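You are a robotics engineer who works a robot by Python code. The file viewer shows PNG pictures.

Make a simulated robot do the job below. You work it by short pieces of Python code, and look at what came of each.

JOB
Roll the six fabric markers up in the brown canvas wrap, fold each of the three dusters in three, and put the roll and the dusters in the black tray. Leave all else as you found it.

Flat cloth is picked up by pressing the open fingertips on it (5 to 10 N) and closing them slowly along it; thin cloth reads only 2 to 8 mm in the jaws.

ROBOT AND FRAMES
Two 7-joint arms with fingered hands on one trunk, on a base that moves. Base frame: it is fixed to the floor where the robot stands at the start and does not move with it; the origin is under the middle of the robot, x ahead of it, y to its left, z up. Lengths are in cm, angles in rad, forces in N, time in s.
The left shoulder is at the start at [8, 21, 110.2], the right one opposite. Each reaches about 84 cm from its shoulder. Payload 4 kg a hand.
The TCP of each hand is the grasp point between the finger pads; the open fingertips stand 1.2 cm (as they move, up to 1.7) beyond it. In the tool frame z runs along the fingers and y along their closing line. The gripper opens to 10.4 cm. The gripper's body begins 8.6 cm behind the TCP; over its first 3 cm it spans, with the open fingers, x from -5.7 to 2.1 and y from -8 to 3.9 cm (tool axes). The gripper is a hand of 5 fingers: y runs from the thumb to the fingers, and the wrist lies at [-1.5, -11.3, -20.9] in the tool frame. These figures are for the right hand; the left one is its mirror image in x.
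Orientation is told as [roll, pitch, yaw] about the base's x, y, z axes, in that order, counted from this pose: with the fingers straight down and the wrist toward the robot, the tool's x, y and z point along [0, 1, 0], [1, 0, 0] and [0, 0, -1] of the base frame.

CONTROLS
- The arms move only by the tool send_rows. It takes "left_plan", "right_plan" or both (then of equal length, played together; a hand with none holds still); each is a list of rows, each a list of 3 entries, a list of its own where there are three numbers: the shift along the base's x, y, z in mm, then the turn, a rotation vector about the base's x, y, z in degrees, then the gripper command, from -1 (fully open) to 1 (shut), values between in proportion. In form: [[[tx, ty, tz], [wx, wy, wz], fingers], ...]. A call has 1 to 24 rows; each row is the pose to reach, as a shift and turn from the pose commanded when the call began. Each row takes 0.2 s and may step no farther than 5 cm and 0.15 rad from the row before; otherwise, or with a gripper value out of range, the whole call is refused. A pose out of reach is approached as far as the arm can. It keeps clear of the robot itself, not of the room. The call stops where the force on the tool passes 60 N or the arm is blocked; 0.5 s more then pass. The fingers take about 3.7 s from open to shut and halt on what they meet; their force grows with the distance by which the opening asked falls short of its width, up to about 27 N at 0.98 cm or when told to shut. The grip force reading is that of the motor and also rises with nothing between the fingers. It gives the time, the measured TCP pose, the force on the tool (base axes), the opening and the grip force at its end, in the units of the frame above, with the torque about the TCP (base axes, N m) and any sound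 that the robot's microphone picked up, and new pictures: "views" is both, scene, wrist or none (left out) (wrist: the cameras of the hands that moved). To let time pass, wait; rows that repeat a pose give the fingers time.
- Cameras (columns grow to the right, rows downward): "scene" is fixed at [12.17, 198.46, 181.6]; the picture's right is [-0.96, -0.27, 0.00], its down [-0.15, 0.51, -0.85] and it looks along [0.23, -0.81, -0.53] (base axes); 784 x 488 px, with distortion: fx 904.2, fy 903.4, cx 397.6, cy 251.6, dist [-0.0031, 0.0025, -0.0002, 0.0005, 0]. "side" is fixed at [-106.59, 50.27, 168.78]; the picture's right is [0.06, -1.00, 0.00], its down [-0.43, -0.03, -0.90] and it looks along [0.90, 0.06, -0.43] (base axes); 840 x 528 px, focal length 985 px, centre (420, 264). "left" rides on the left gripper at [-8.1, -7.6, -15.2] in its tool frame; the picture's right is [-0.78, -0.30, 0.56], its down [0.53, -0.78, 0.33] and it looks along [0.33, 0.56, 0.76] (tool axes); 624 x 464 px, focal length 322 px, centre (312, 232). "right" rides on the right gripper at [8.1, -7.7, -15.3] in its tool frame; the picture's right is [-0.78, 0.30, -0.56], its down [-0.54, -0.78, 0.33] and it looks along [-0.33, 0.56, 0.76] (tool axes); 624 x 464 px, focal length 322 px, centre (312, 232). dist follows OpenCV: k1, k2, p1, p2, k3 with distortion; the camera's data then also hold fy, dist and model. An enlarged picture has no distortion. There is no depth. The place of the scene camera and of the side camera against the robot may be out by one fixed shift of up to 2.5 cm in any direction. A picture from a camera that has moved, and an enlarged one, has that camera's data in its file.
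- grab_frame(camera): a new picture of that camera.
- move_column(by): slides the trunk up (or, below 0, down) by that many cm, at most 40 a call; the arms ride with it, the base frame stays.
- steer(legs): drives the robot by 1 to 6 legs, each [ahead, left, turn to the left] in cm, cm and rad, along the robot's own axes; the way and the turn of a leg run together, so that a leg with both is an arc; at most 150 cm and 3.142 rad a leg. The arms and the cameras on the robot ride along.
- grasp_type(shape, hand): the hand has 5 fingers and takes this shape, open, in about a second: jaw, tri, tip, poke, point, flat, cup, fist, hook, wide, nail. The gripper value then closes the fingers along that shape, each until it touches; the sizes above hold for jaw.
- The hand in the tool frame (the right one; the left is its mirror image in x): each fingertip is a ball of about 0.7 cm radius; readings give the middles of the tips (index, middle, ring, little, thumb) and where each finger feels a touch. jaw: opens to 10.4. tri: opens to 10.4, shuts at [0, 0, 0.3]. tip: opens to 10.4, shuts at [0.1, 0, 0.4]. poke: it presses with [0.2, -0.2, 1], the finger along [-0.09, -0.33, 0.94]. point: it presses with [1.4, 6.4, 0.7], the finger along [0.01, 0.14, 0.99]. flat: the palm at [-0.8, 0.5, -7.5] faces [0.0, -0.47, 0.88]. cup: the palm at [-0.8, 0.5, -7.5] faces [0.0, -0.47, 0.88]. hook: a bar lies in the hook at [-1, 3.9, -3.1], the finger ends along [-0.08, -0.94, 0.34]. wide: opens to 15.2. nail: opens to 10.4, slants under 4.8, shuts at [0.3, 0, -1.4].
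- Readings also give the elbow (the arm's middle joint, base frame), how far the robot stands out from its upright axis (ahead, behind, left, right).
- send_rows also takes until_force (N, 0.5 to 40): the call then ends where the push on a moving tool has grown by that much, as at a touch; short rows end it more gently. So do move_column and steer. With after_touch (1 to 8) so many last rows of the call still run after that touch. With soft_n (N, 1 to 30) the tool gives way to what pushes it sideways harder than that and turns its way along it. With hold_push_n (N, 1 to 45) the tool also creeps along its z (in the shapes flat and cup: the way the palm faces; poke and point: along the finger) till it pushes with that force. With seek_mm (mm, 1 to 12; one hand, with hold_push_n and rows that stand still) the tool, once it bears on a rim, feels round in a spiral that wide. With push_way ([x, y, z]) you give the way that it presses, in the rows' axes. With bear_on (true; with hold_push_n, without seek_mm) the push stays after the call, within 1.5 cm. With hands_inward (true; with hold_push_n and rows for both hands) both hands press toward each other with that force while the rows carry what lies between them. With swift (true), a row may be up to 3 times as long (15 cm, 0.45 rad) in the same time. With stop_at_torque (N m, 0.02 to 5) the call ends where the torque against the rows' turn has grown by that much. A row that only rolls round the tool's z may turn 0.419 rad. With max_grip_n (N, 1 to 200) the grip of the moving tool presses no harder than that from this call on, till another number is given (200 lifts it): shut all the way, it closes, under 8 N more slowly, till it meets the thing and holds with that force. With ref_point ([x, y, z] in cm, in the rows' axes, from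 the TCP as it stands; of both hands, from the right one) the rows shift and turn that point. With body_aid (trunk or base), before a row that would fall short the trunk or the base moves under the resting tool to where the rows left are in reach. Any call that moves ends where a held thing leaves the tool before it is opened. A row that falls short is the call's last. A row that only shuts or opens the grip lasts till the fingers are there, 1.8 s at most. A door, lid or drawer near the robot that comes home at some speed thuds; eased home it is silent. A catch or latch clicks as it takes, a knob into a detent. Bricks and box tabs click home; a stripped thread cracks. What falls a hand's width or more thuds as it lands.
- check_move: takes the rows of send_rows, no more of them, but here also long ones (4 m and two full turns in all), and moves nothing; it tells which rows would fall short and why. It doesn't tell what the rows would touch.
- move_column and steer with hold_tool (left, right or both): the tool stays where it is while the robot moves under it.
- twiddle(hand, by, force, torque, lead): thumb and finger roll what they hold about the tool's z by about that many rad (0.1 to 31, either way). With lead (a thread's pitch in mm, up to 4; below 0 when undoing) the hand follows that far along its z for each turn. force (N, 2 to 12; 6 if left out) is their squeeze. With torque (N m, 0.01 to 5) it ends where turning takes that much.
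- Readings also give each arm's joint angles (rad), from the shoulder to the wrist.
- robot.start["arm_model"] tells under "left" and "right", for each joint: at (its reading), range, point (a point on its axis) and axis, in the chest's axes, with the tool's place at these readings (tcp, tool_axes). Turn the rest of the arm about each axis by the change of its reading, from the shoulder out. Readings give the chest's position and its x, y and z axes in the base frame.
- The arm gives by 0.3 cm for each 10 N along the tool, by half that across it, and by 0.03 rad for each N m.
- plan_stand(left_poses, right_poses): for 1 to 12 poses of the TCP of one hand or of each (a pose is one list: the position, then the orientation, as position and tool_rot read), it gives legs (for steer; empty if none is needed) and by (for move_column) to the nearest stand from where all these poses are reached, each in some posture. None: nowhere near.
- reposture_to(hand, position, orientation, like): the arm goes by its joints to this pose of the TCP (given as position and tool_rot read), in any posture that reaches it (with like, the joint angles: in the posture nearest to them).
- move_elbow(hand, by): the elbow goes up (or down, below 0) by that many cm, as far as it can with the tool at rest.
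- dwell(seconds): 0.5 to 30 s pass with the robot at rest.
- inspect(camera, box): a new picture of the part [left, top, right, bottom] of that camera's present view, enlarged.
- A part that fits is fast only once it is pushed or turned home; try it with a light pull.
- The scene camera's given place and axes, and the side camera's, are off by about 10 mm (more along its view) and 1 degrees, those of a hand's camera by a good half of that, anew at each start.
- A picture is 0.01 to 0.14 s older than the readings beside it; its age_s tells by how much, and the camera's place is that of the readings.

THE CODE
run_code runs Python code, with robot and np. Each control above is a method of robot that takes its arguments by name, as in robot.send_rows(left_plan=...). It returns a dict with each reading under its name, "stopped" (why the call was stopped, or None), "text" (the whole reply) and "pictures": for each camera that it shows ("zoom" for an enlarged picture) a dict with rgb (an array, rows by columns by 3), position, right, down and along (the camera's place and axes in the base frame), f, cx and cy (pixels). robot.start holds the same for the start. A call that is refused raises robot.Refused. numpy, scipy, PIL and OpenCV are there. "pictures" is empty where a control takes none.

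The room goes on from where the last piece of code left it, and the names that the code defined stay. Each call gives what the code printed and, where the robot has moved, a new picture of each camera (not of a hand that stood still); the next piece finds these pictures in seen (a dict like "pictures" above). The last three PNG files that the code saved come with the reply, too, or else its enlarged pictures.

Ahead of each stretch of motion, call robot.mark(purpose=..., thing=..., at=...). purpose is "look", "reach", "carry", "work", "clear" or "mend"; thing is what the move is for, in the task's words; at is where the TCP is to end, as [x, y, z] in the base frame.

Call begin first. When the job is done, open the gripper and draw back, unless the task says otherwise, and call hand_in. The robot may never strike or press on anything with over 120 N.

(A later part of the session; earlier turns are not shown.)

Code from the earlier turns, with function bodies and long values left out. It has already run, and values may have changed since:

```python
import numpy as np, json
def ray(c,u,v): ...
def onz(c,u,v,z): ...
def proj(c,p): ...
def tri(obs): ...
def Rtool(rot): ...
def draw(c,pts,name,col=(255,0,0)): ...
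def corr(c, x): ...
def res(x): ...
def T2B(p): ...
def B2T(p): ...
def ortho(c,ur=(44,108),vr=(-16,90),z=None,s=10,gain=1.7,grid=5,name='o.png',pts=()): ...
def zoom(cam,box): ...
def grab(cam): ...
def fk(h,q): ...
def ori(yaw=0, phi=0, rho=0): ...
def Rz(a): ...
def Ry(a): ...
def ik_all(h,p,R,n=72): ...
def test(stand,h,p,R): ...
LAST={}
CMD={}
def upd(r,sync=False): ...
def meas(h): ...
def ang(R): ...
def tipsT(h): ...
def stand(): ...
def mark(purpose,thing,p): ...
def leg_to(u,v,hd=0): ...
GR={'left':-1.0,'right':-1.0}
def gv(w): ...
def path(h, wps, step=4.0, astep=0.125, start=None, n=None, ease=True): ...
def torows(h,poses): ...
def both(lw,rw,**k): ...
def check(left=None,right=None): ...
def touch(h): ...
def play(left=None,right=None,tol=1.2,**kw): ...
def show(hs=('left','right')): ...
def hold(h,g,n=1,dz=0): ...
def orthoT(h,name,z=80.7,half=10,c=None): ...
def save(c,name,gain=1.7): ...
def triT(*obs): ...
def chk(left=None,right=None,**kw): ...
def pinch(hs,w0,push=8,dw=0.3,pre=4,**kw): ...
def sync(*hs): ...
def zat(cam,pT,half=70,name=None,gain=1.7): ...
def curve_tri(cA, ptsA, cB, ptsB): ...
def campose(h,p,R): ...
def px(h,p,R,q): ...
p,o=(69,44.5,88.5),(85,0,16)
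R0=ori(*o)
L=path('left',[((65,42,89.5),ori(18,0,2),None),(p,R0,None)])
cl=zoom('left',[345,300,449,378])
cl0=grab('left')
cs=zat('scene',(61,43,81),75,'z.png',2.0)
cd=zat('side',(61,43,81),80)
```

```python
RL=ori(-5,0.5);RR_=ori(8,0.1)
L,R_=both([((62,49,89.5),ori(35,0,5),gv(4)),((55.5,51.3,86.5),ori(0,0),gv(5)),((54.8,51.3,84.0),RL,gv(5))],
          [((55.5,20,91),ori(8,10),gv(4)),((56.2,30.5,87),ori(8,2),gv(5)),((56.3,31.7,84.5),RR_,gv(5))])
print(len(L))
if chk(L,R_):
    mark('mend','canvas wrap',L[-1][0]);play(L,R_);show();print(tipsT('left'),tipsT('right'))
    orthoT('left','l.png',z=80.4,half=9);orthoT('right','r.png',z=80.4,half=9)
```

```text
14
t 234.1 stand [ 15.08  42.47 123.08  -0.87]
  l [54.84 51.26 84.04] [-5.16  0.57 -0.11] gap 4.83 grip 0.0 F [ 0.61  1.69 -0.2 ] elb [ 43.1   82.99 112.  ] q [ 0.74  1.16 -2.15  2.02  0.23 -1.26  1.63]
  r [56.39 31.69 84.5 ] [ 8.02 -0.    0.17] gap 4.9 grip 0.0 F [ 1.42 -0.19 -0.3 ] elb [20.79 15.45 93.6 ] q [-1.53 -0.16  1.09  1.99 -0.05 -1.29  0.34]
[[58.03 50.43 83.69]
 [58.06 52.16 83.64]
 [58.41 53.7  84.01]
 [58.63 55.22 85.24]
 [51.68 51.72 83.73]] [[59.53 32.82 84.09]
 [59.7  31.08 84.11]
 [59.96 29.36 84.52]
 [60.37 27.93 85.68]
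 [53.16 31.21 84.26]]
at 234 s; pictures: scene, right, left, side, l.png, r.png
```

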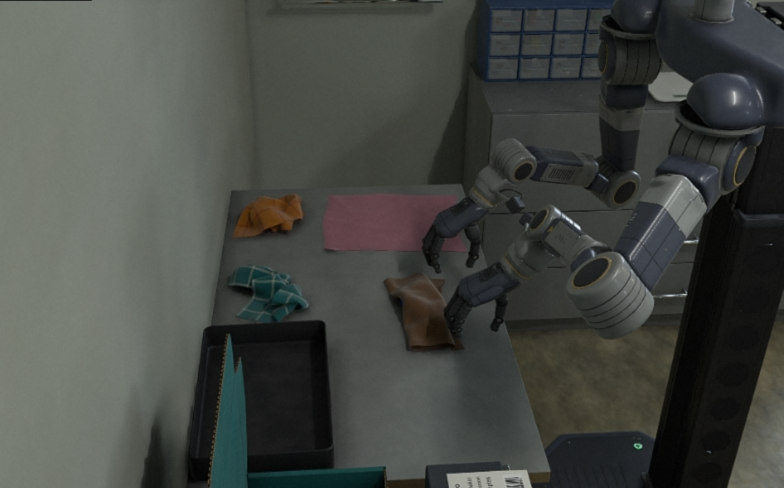

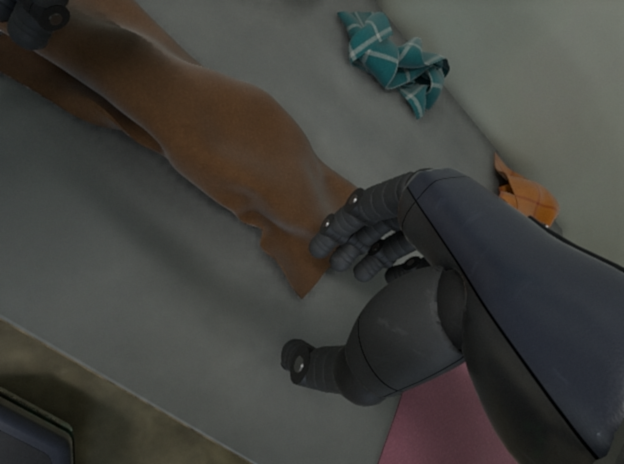

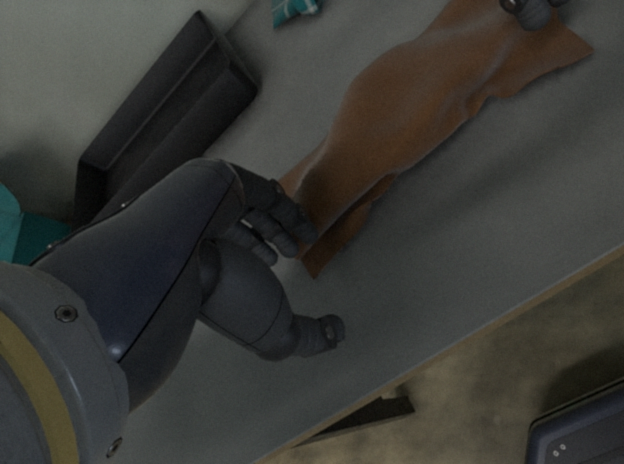

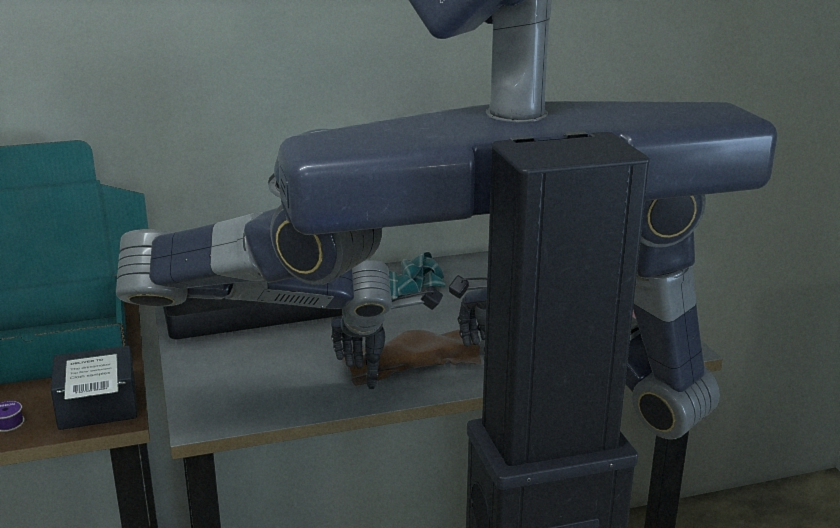

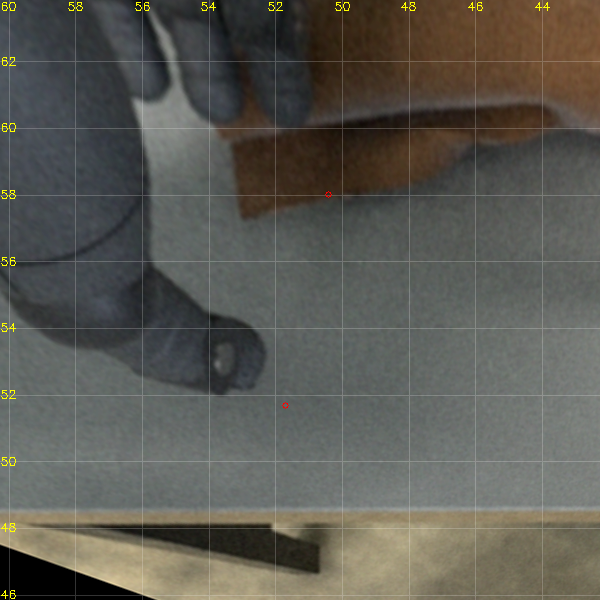

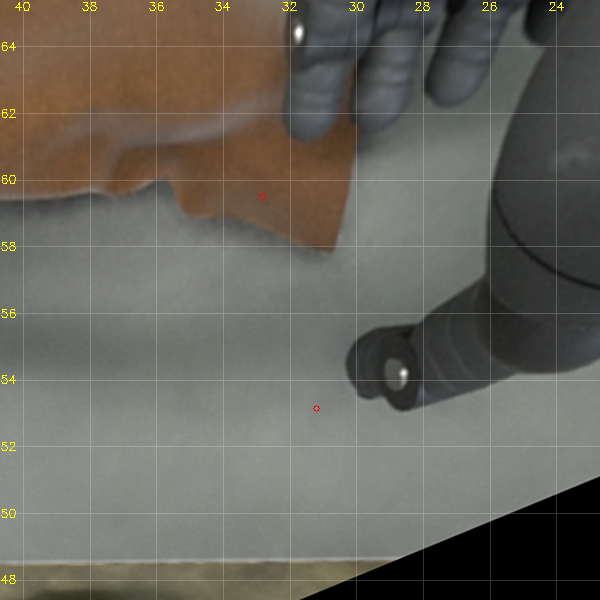

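```python
RL2=ori(-5,-1.5);RR2=ori(8,-2)
L,R_=both([((55.15,51.3,81.5),RL2,None)],[((56.35,31.8,81.5),RR2,None)],step=1.0)
ok=chk(L,R_)
if ok:
    mark('mend','canvas wrap',(52,51.3,81.3));play(L,R_)
    L=hold('left',GR['left'],3)+path('left',[((52.0,51.6,81.5),None,None)],step=0.5,n=7)
    R_=hold('right',GR['right'],3)+path('right',[((53.2,31.5,81.5),None,None)],step=0.5,n=7)
    if chk(L,R_):play(L,R_,hold_push_n=4)
    show()
    cs=zat('scene',(61,43,81),75,'z.png',2.0)
    orthoT('left','l.png',z=80.4,half=10);orthoT('right','r.png',z=80.4,half=10)
```

```text
t 238.0 stand [ 15.08  42.47 123.09  -0.87]
  l [52.15 51.56 81.29] [-5.16 -0.8  -0.11] gap 4.92 grip 0.0 F [4.06 1.83 4.1 ] elb [ 41.68  83.18 110.  ] q [ 0.79  1.08 -2.25  2.01  0.13 -1.26  1.66]
  r [53.32 31.52 81.37] [ 8.02 -1.38  0.11] gap 5.01 grip 0.0 F [ 2.3  -0.41  4.6 ] elb [20.03 10.09 95.3 ] q [-1.47 -0.35  0.87  1.99 -0.05 -1.21  0.56]
at 239 s; pictures: scene, right, left, side, z.png, l.png, r.png
```

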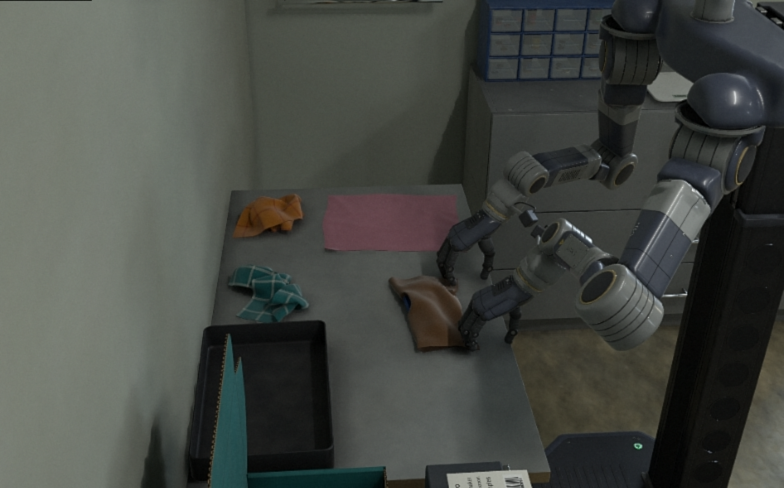

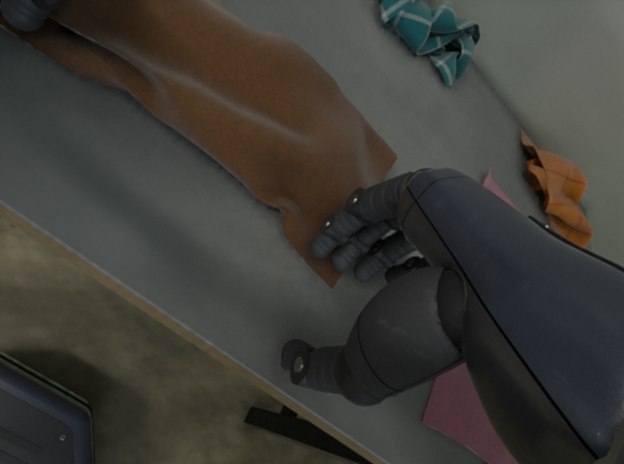

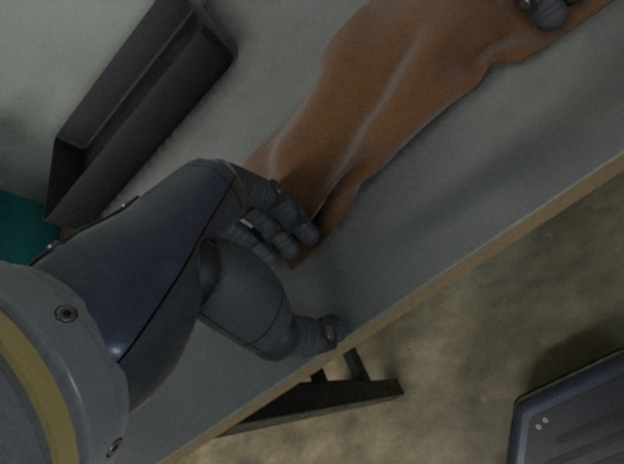

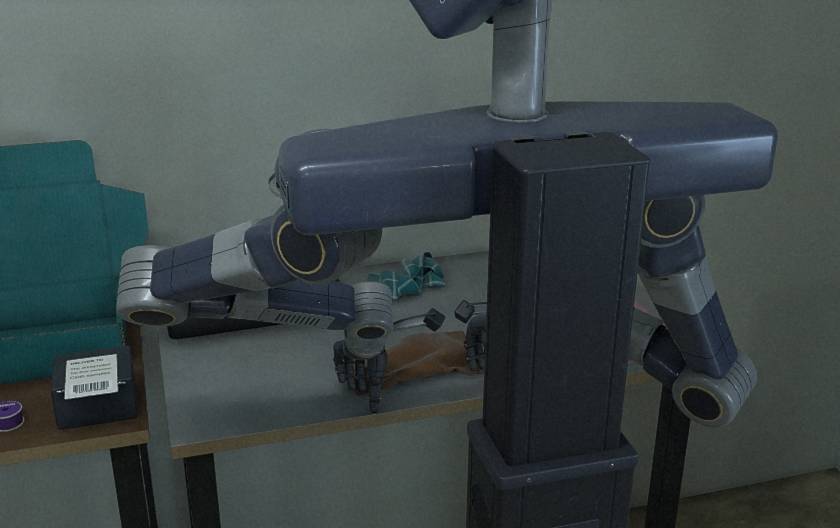

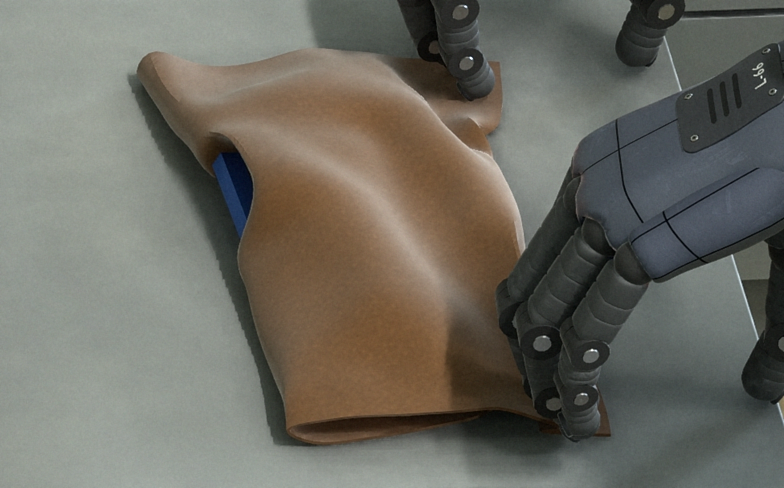

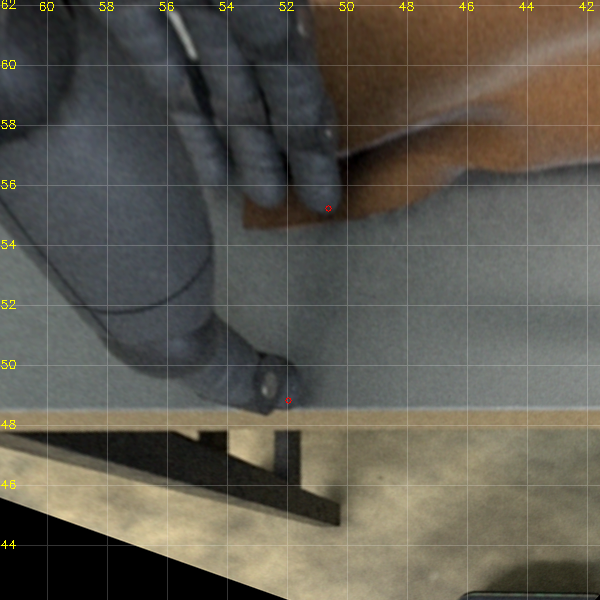

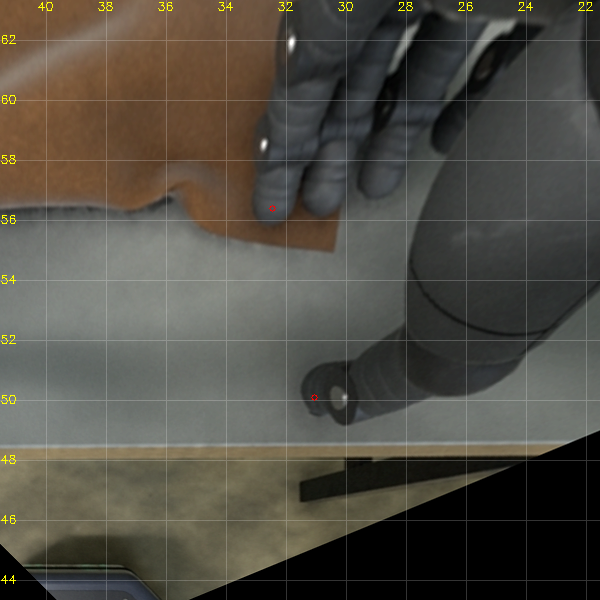

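```python
cs=zat('scene',(66,41,81),32,'z.png',2.6)
cs2=zat('scene',(61,43,81),75)
ortho(cs2,ur=(50,74),vr=(26,60),z=81,s=25,grid=2,name='o.png');
```

```text
at 239 s; pictures: z.png, o.png
```

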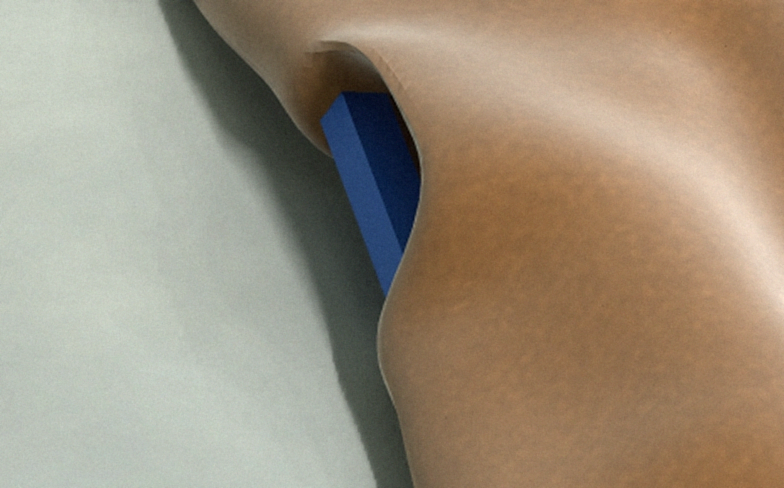

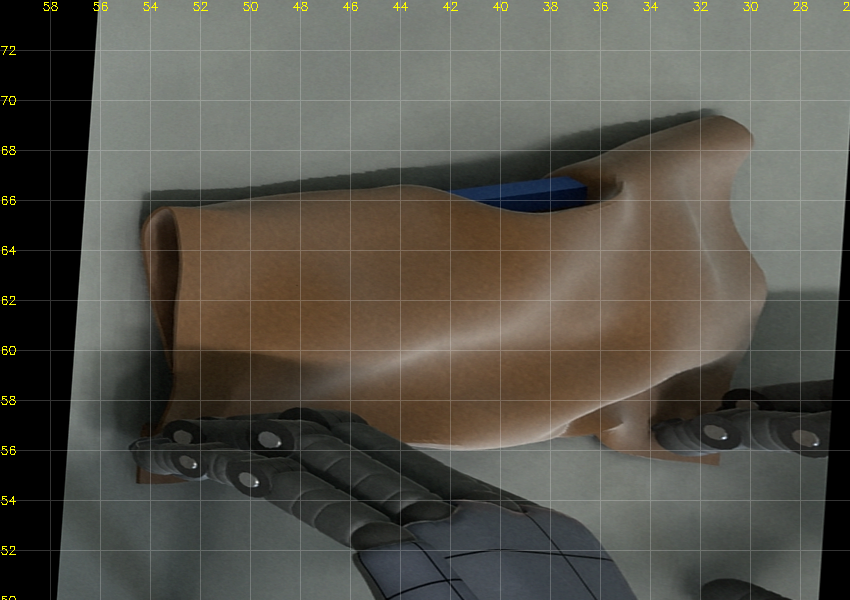

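```python
sync()
pl,Rl=CMD['left'];pr,Rr=CMD['right']
L=hold('left',GR['left'],1)+path('left',[(pl+[-3.6,0.2,0],None,None)],step=0.5,n=8)
R_=hold('right',GR['right'],1)+path('right',[(pr+[-4.6,-0.3,0],None,None)],step=0.6,n=8)
if chk(L,R_):
    mark('mend','canvas wrap',L[-1][0]);play(L,R_,hold_push_n=4);show()
    cs=zat('scene',(59,43,81),75,'z.png',2.0)
    ortho(cs,ur=(48,72),vr=(26,60),z=81,s=25,grid=2,name='o.png');
```

```text
t 241.3 stand [ 15.08  42.47 123.08  -0.87]
  l [48.6  51.73 81.3 ] [-5.16 -0.92 -0.11] gap 4.97 grip 0.1 F [2.46 0.92 2.3 ] elb [ 40.61  83.46 109.  ] q [ 0.83  1.04 -2.35  2.09  0.04 -1.33  1.71]
  r [48.71 31.17 81.38] [ 8.02 -1.6   0.17] gap 5.06 grip 0.2 F [ 2.14 -0.56  3.2 ] elb [18.68  5.79 97.6 ] q [-1.39 -0.51  0.64  2.1  -0.12 -1.2   0.75]
at 241 s; pictures: scene, right, left, side, z.png, o.png
```

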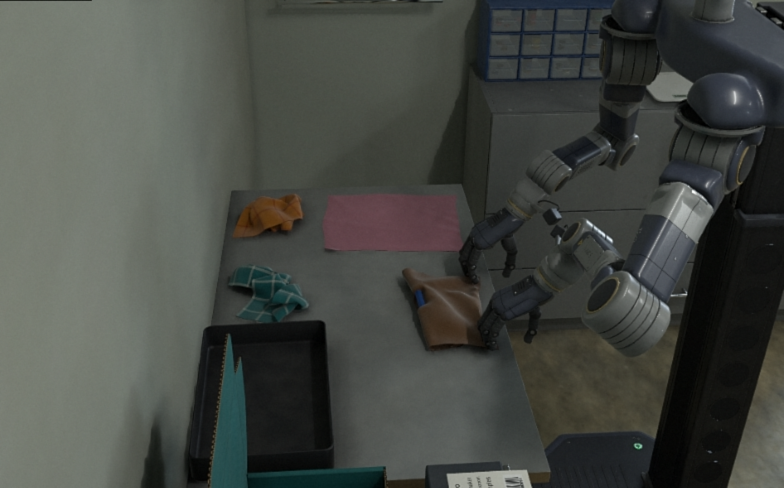

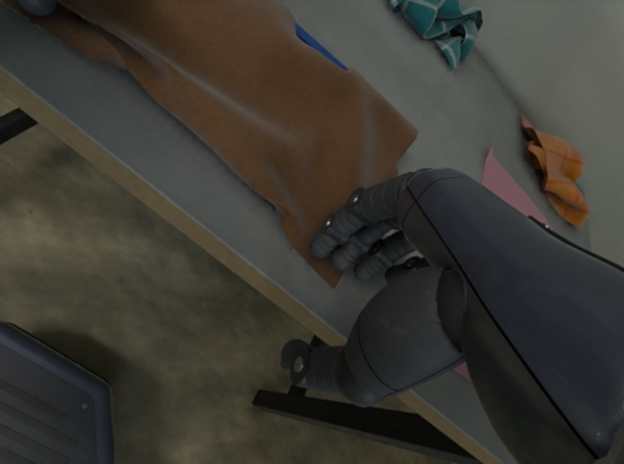

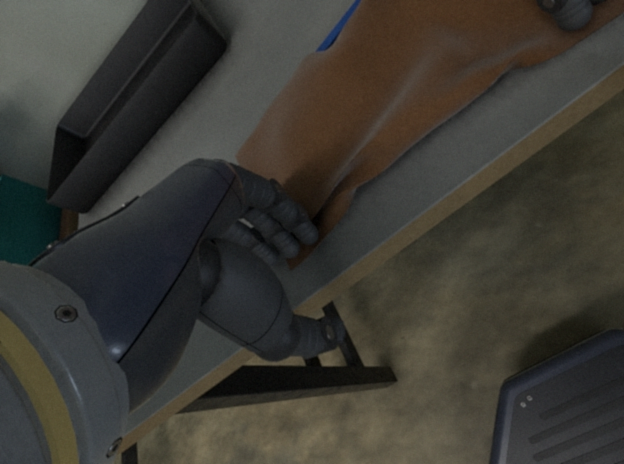

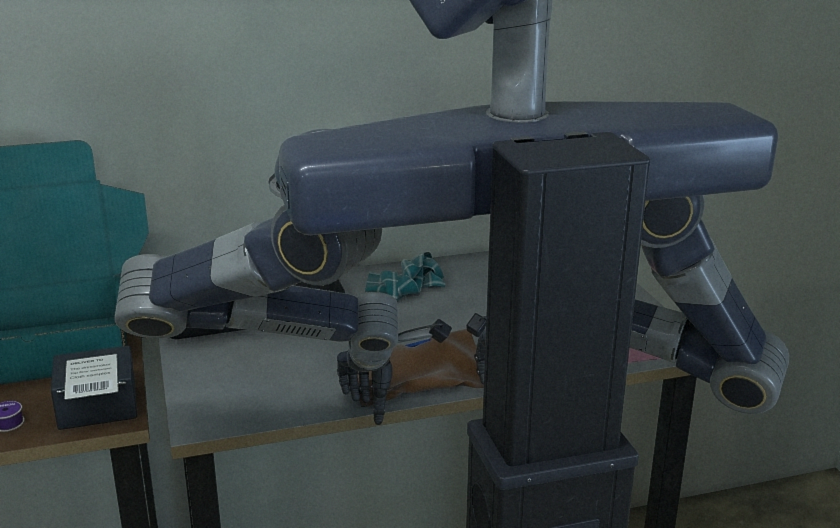

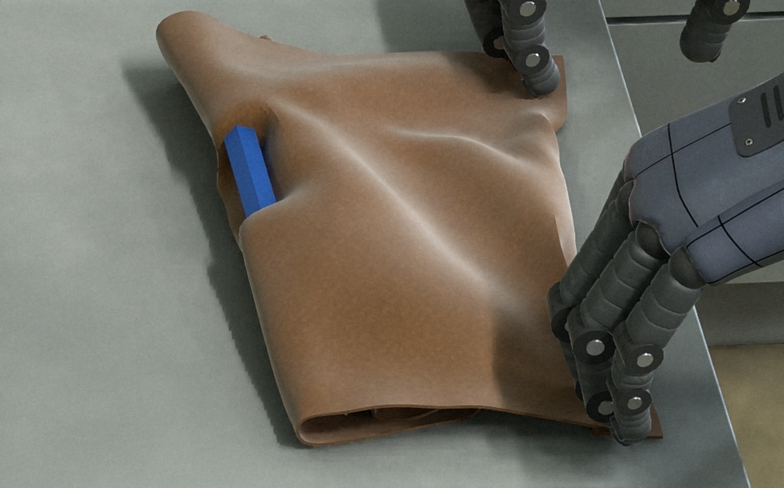

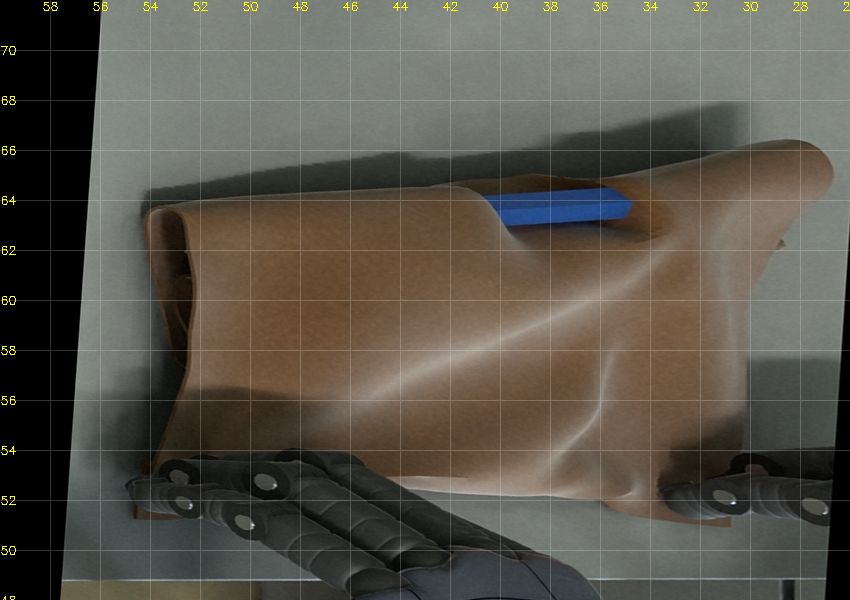

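```python
def pinch2(hs,w0,push=8,dw=0.3,pre=4,back=0.0,**kw):
    # back: fraction of half the closing by which the hand shifts toward the thumb (1 = thumb stands still)
    w={h:w0[h] if isinstance(w0,dict) else w0 for h in hs}
    for it in range(4):
        n=min(int(np.ceil(max(w.values())/dw)),23-pre);pl={}
        for h in hs:
            p,R=CMD[h];y=R[:,1].copy();y[2]=0;y/=np.linalg.norm(y)
            rows=[(p-y*back*max(0,w[h]-max(t,0.7))/2,R,gv(t)) for t in np.linspace(w[h],0,n+1)[1:]]
            pl[h]=[(p,R,gv(w[h]))]*pre+rows+[(rows[-1][0],R,1)]
        if play(**pl,hold_push_n=push,**kw):return True
        w={h:max(0.3,min(w[h],LAST[h+'_finger_gap'])) for h in hs};pre=2;print('resume',w)
    return False
sync()
RL=ori(-8,0.7);RR_=ori(9,0.1)
L,R_=both([((48.9,51.7,83.0),None,None),((53.4,51.4,83.2),RL,gv(4.8)),((53.5,51.4,81.55),RL,gv(4.8))],
          [((49.0,31.3,83.0),None,None),((53.6,33.0,83.2),RR_,gv(5.0)),((53.7,33.0,81.55),RR_,gv(5.0))],step=1.5)
if chk(L,R_):
    mark('mend','canvas wrap',L[-1][0]);play(L,R_)
    orthoT('left','l.png',z=80.4,half=10);orthoT('right','r.png',z=80.4,half=10);show()
```

```text
t 243.2 stand [ 15.08  42.47 123.11  -0.87]
  l [53.33 51.47 81.39] [-7.8  -0.11  0.  ] gap 4.9 grip 0.0 F [-0.09  1.52  0.8 ] elb [ 41.66  83.4  110.4 ] q [ 0.79  1.09 -2.23  1.99  0.14 -1.2   1.61]
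  r [53.7  33.04 81.48] [ 8.93 -0.17 -0.29] gap 5.04 grip 0.0 F [1.24 0.19 2.  ] elb [20.19 11.41 94.8 ] q [-1.46 -0.3   0.84  1.97 -0.1  -1.21  0.55]
at 243 s; pictures: scene, right, left, side, l.png, r.png
```

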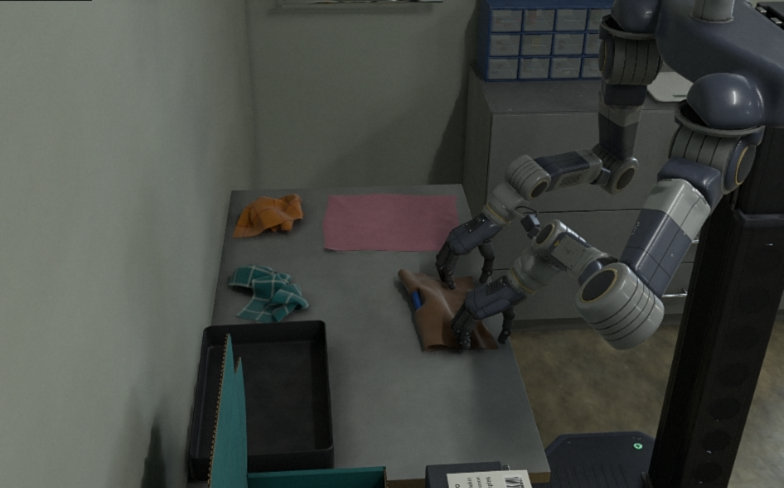

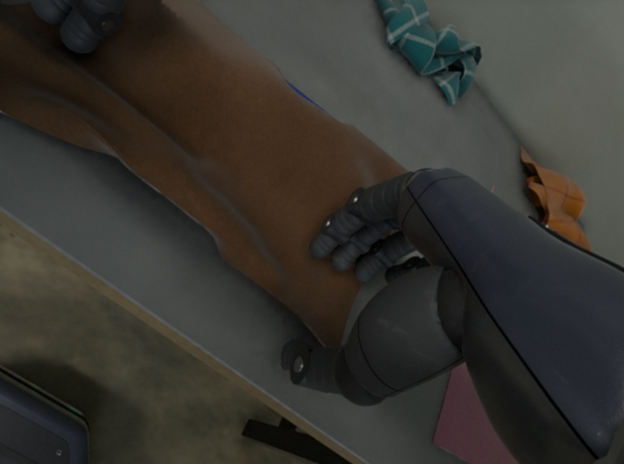

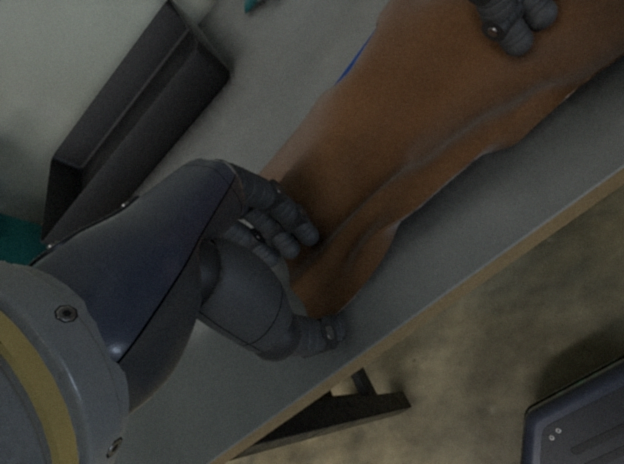

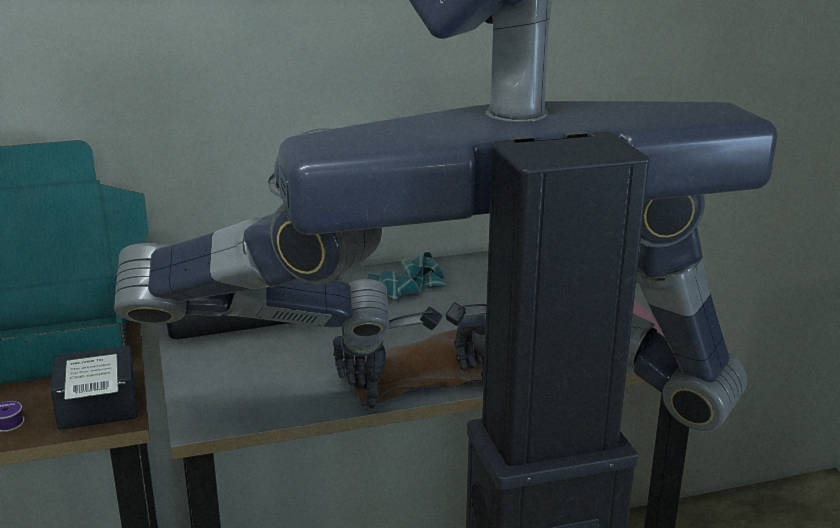

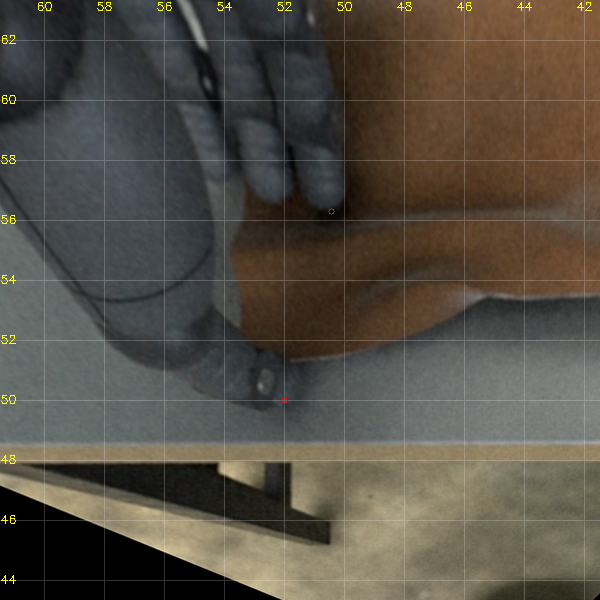

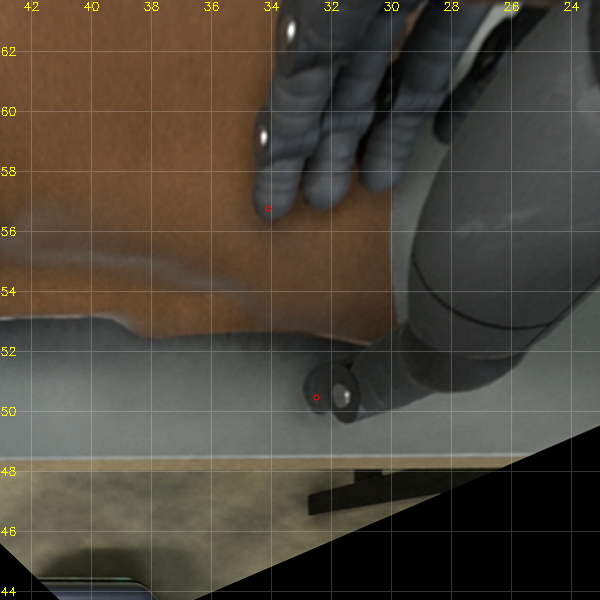

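```python
pinch2(['left','right'],{'left':4.8,'right':5.0},push=6,back=0.3,max_grip_n=14);show()
cs=zat('scene',(57,43,81),75,'z.png',2.0)
```

```text
> ['left_mean force: [1.93, 2.25, 6.06]', 'right_mean force: [1.79, -0.63, 6.74]']
t 251.4 stand [ 15.08  42.47 123.11  -0.87]
  l [52.81 51.55 81.12] [-7.8   0.57  0.  ] gap 0.87 grip 13.4 F [2.69 1.26 4.9 ] elb [ 41.19  83.57 110.  ] q [ 0.81  1.07 -2.26  2.    0.1  -1.2   1.62]
  r [53.08 32.92 81.15] [ 8.93  0.11 -0.17] gap 0.6 grip 13.9 F [ 1.65 -1.02  6.2 ] elb [19.94 10.44 95.2 ] q [-1.45 -0.33  0.8   1.98 -0.11 -1.19  0.59]
at 251 s; pictures: scene, right, left, side, z.png
```

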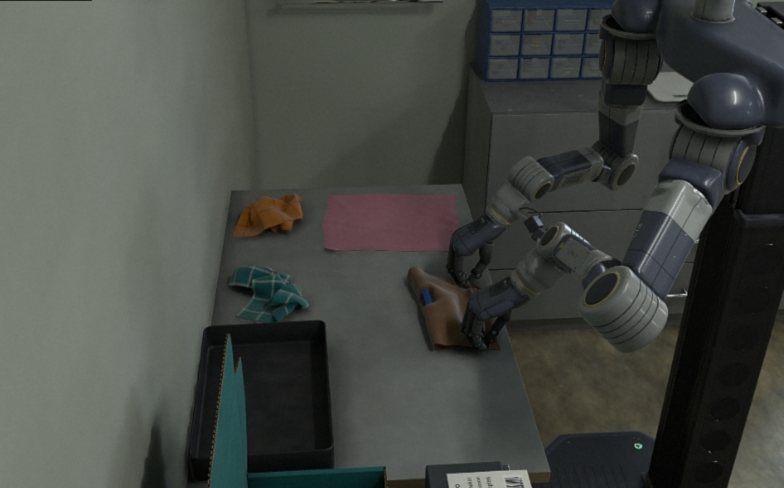

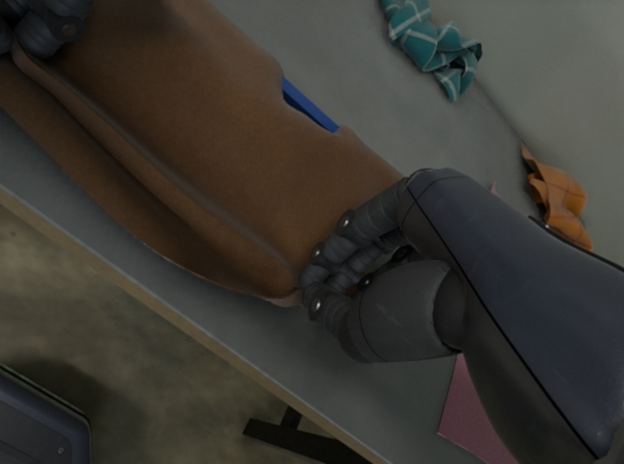

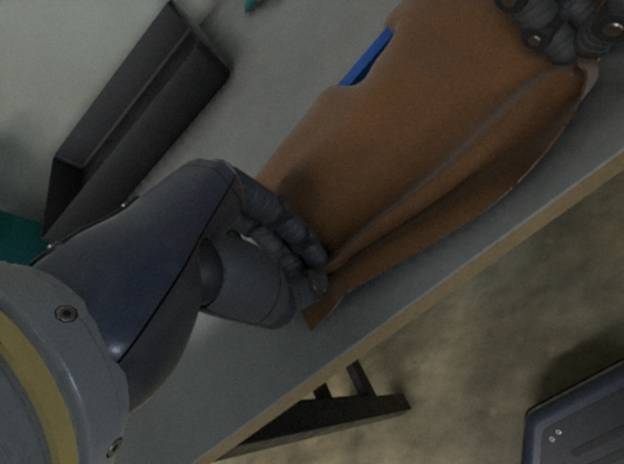

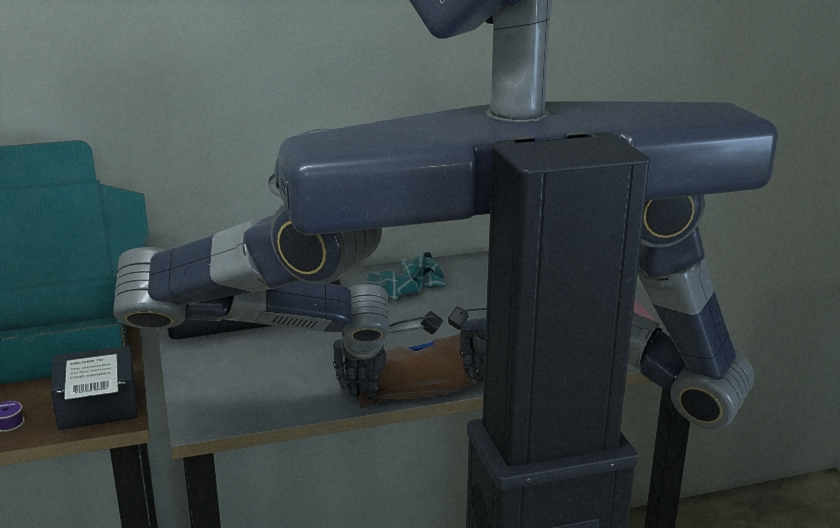

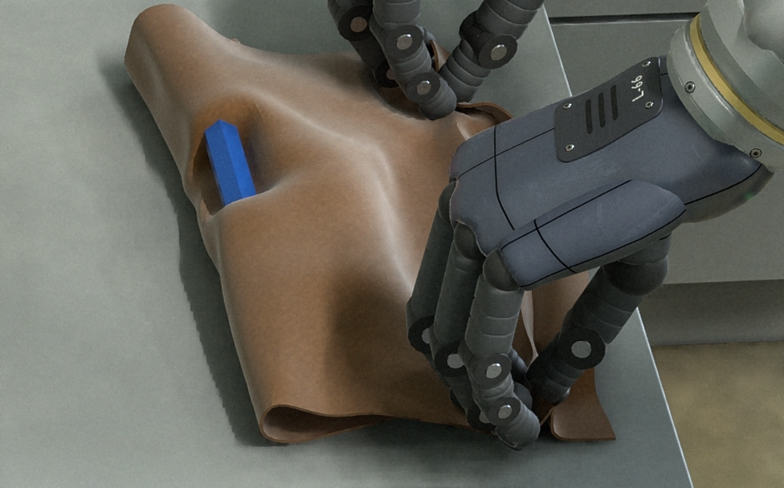

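```python
def arcs(pts,vl,vr,yl=-8,yr=9,step=1.6):
    return both([((u,vl,z),ori(yl,ph),None) for u,z,ph in pts],[((u,vr,z),ori(yr,ph),None) for u,z,ph in pts],step=step)
L,R_=arcs([(53.1,82.8,1),(54.8,86.5,4),(59,90.3,9),(65,91.3,13)],51.4,33.0)
if chk(L,R_):
    mark('mend','canvas wrap',L[-1][0]);play(L,R_);show()
    cs=zat('scene',(60,43,83),75,'z.png',2.0);cl=zat('left',(60,42,81),180,'l.png',2.2);cr=zat('right',(60,42,81),180,'r.png',2.2)
```

```text
t 254.5 stand [ 15.08  42.47 123.09  -0.87]
  l [64.92 51.4  90.98] [-8.08 12.49 -0.11] gap 0.85 grip 13.9 F [-1.11  2.21 -1.1 ] elb [ 43.57  83.99 114.9 ] q [ 0.75  1.27 -1.95  1.94  0.25 -1.12  1.49]
  r [64.95 32.99 91.06] [ 9.33 12.49 -0.11] gap 0.55 grip 14.6 F [-3.27  0.97 -0.4 ] elb [23.57 28.69 94.  ] q [-1.26  0.28  1.1   1.92 -0.17 -1.18 -0.13]
at 255 s; pictures: scene, right, left, side, z.png, l.png, r.png
```

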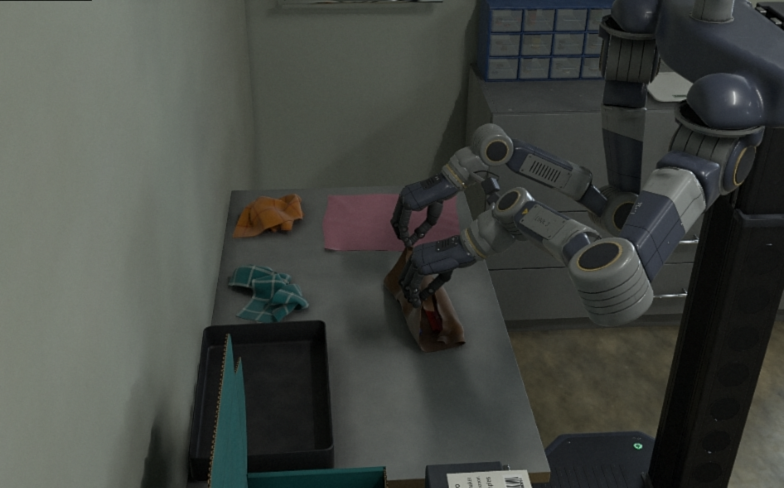

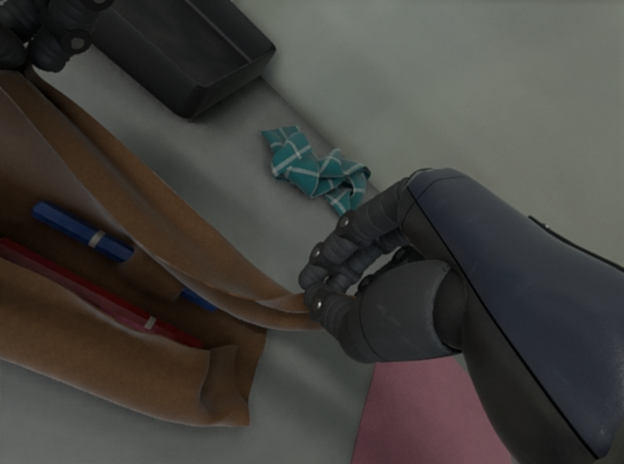

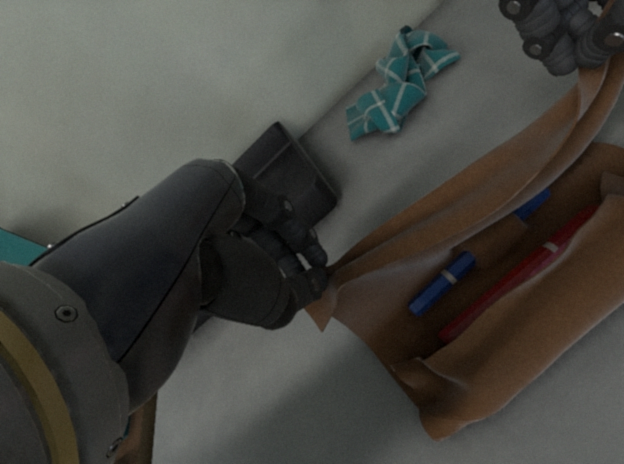

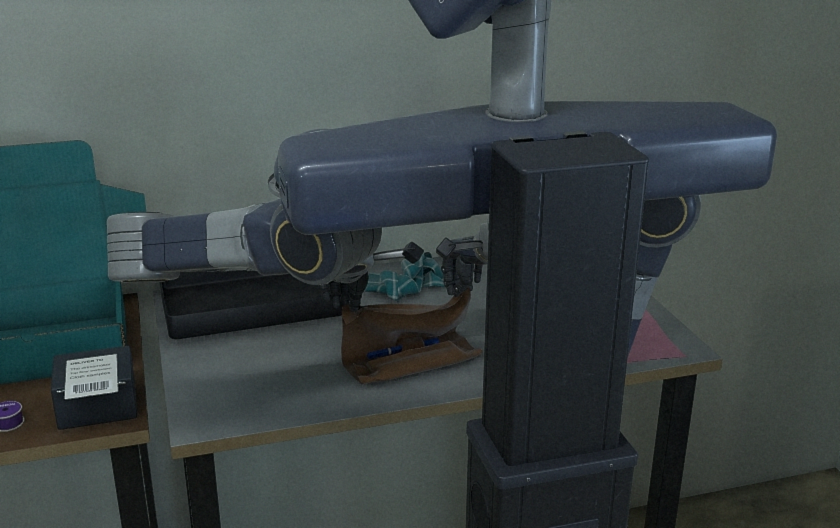

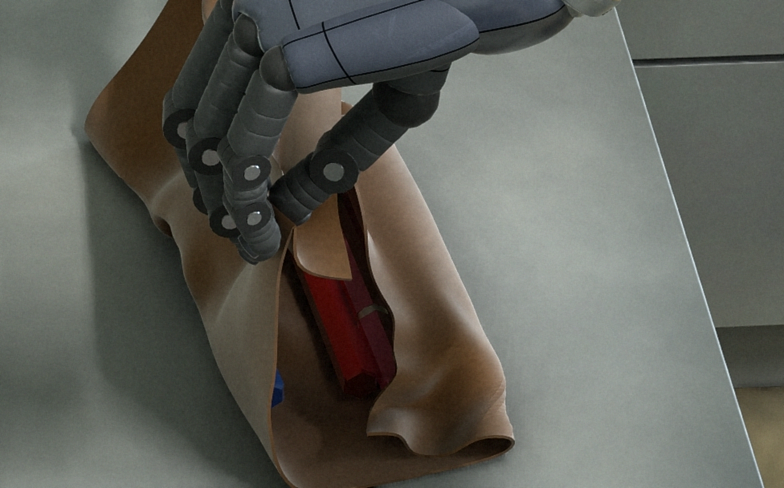

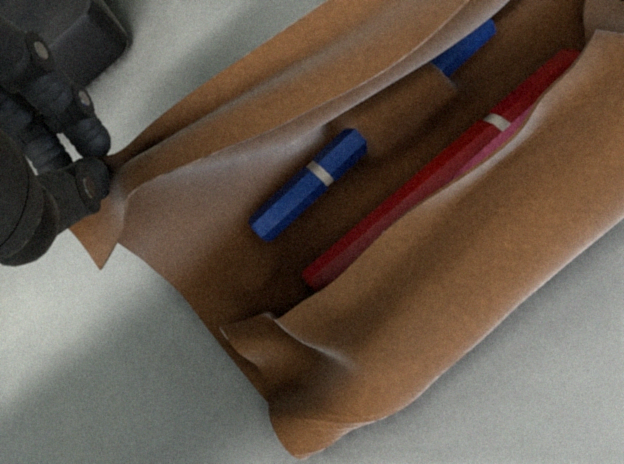

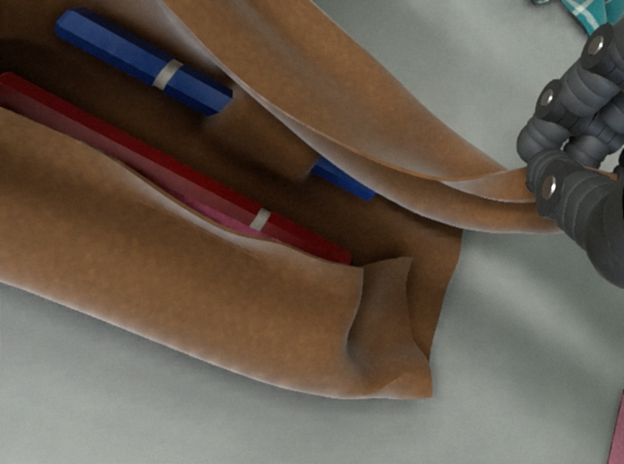

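```python
L,R_=arcs([(70,89.8,15),(74.3,86,16),(76.5,82.6,16)],51.4,33.0)
if chk(L,R_):
    mark('mend','canvas wrap',L[-1][0]);play(L,R_);show()
    cs=zat('scene',(66,43,82),85,'z.png',2.0);cd=zat('side',(66,43,81),80,'s.png')
```

```text
t 257.7 stand [ 15.08  42.47 123.03  -0.87]
  l [76.4  51.46 82.22] [-8.08 15.41  0.11] gap 0.85 grip 14.2 F [-0.54 -0.02 -0.1 ] elb [ 45.85  79.12 110.9 ] q [ 0.56  1.13 -1.93  1.36  0.14 -0.75  1.49]
  r [76.45 33.02 82.39] [ 9.1  15.58  0.23] gap 0.53 grip 13.3 F [-0.1  1.2  2.1] elb [30.44 32.7  96.3 ] q [-0.88  0.51  1.01  1.34 -0.11 -0.74 -0.4 ]
at 258 s; pictures: scene, right, left, side, z.png, s.png
```

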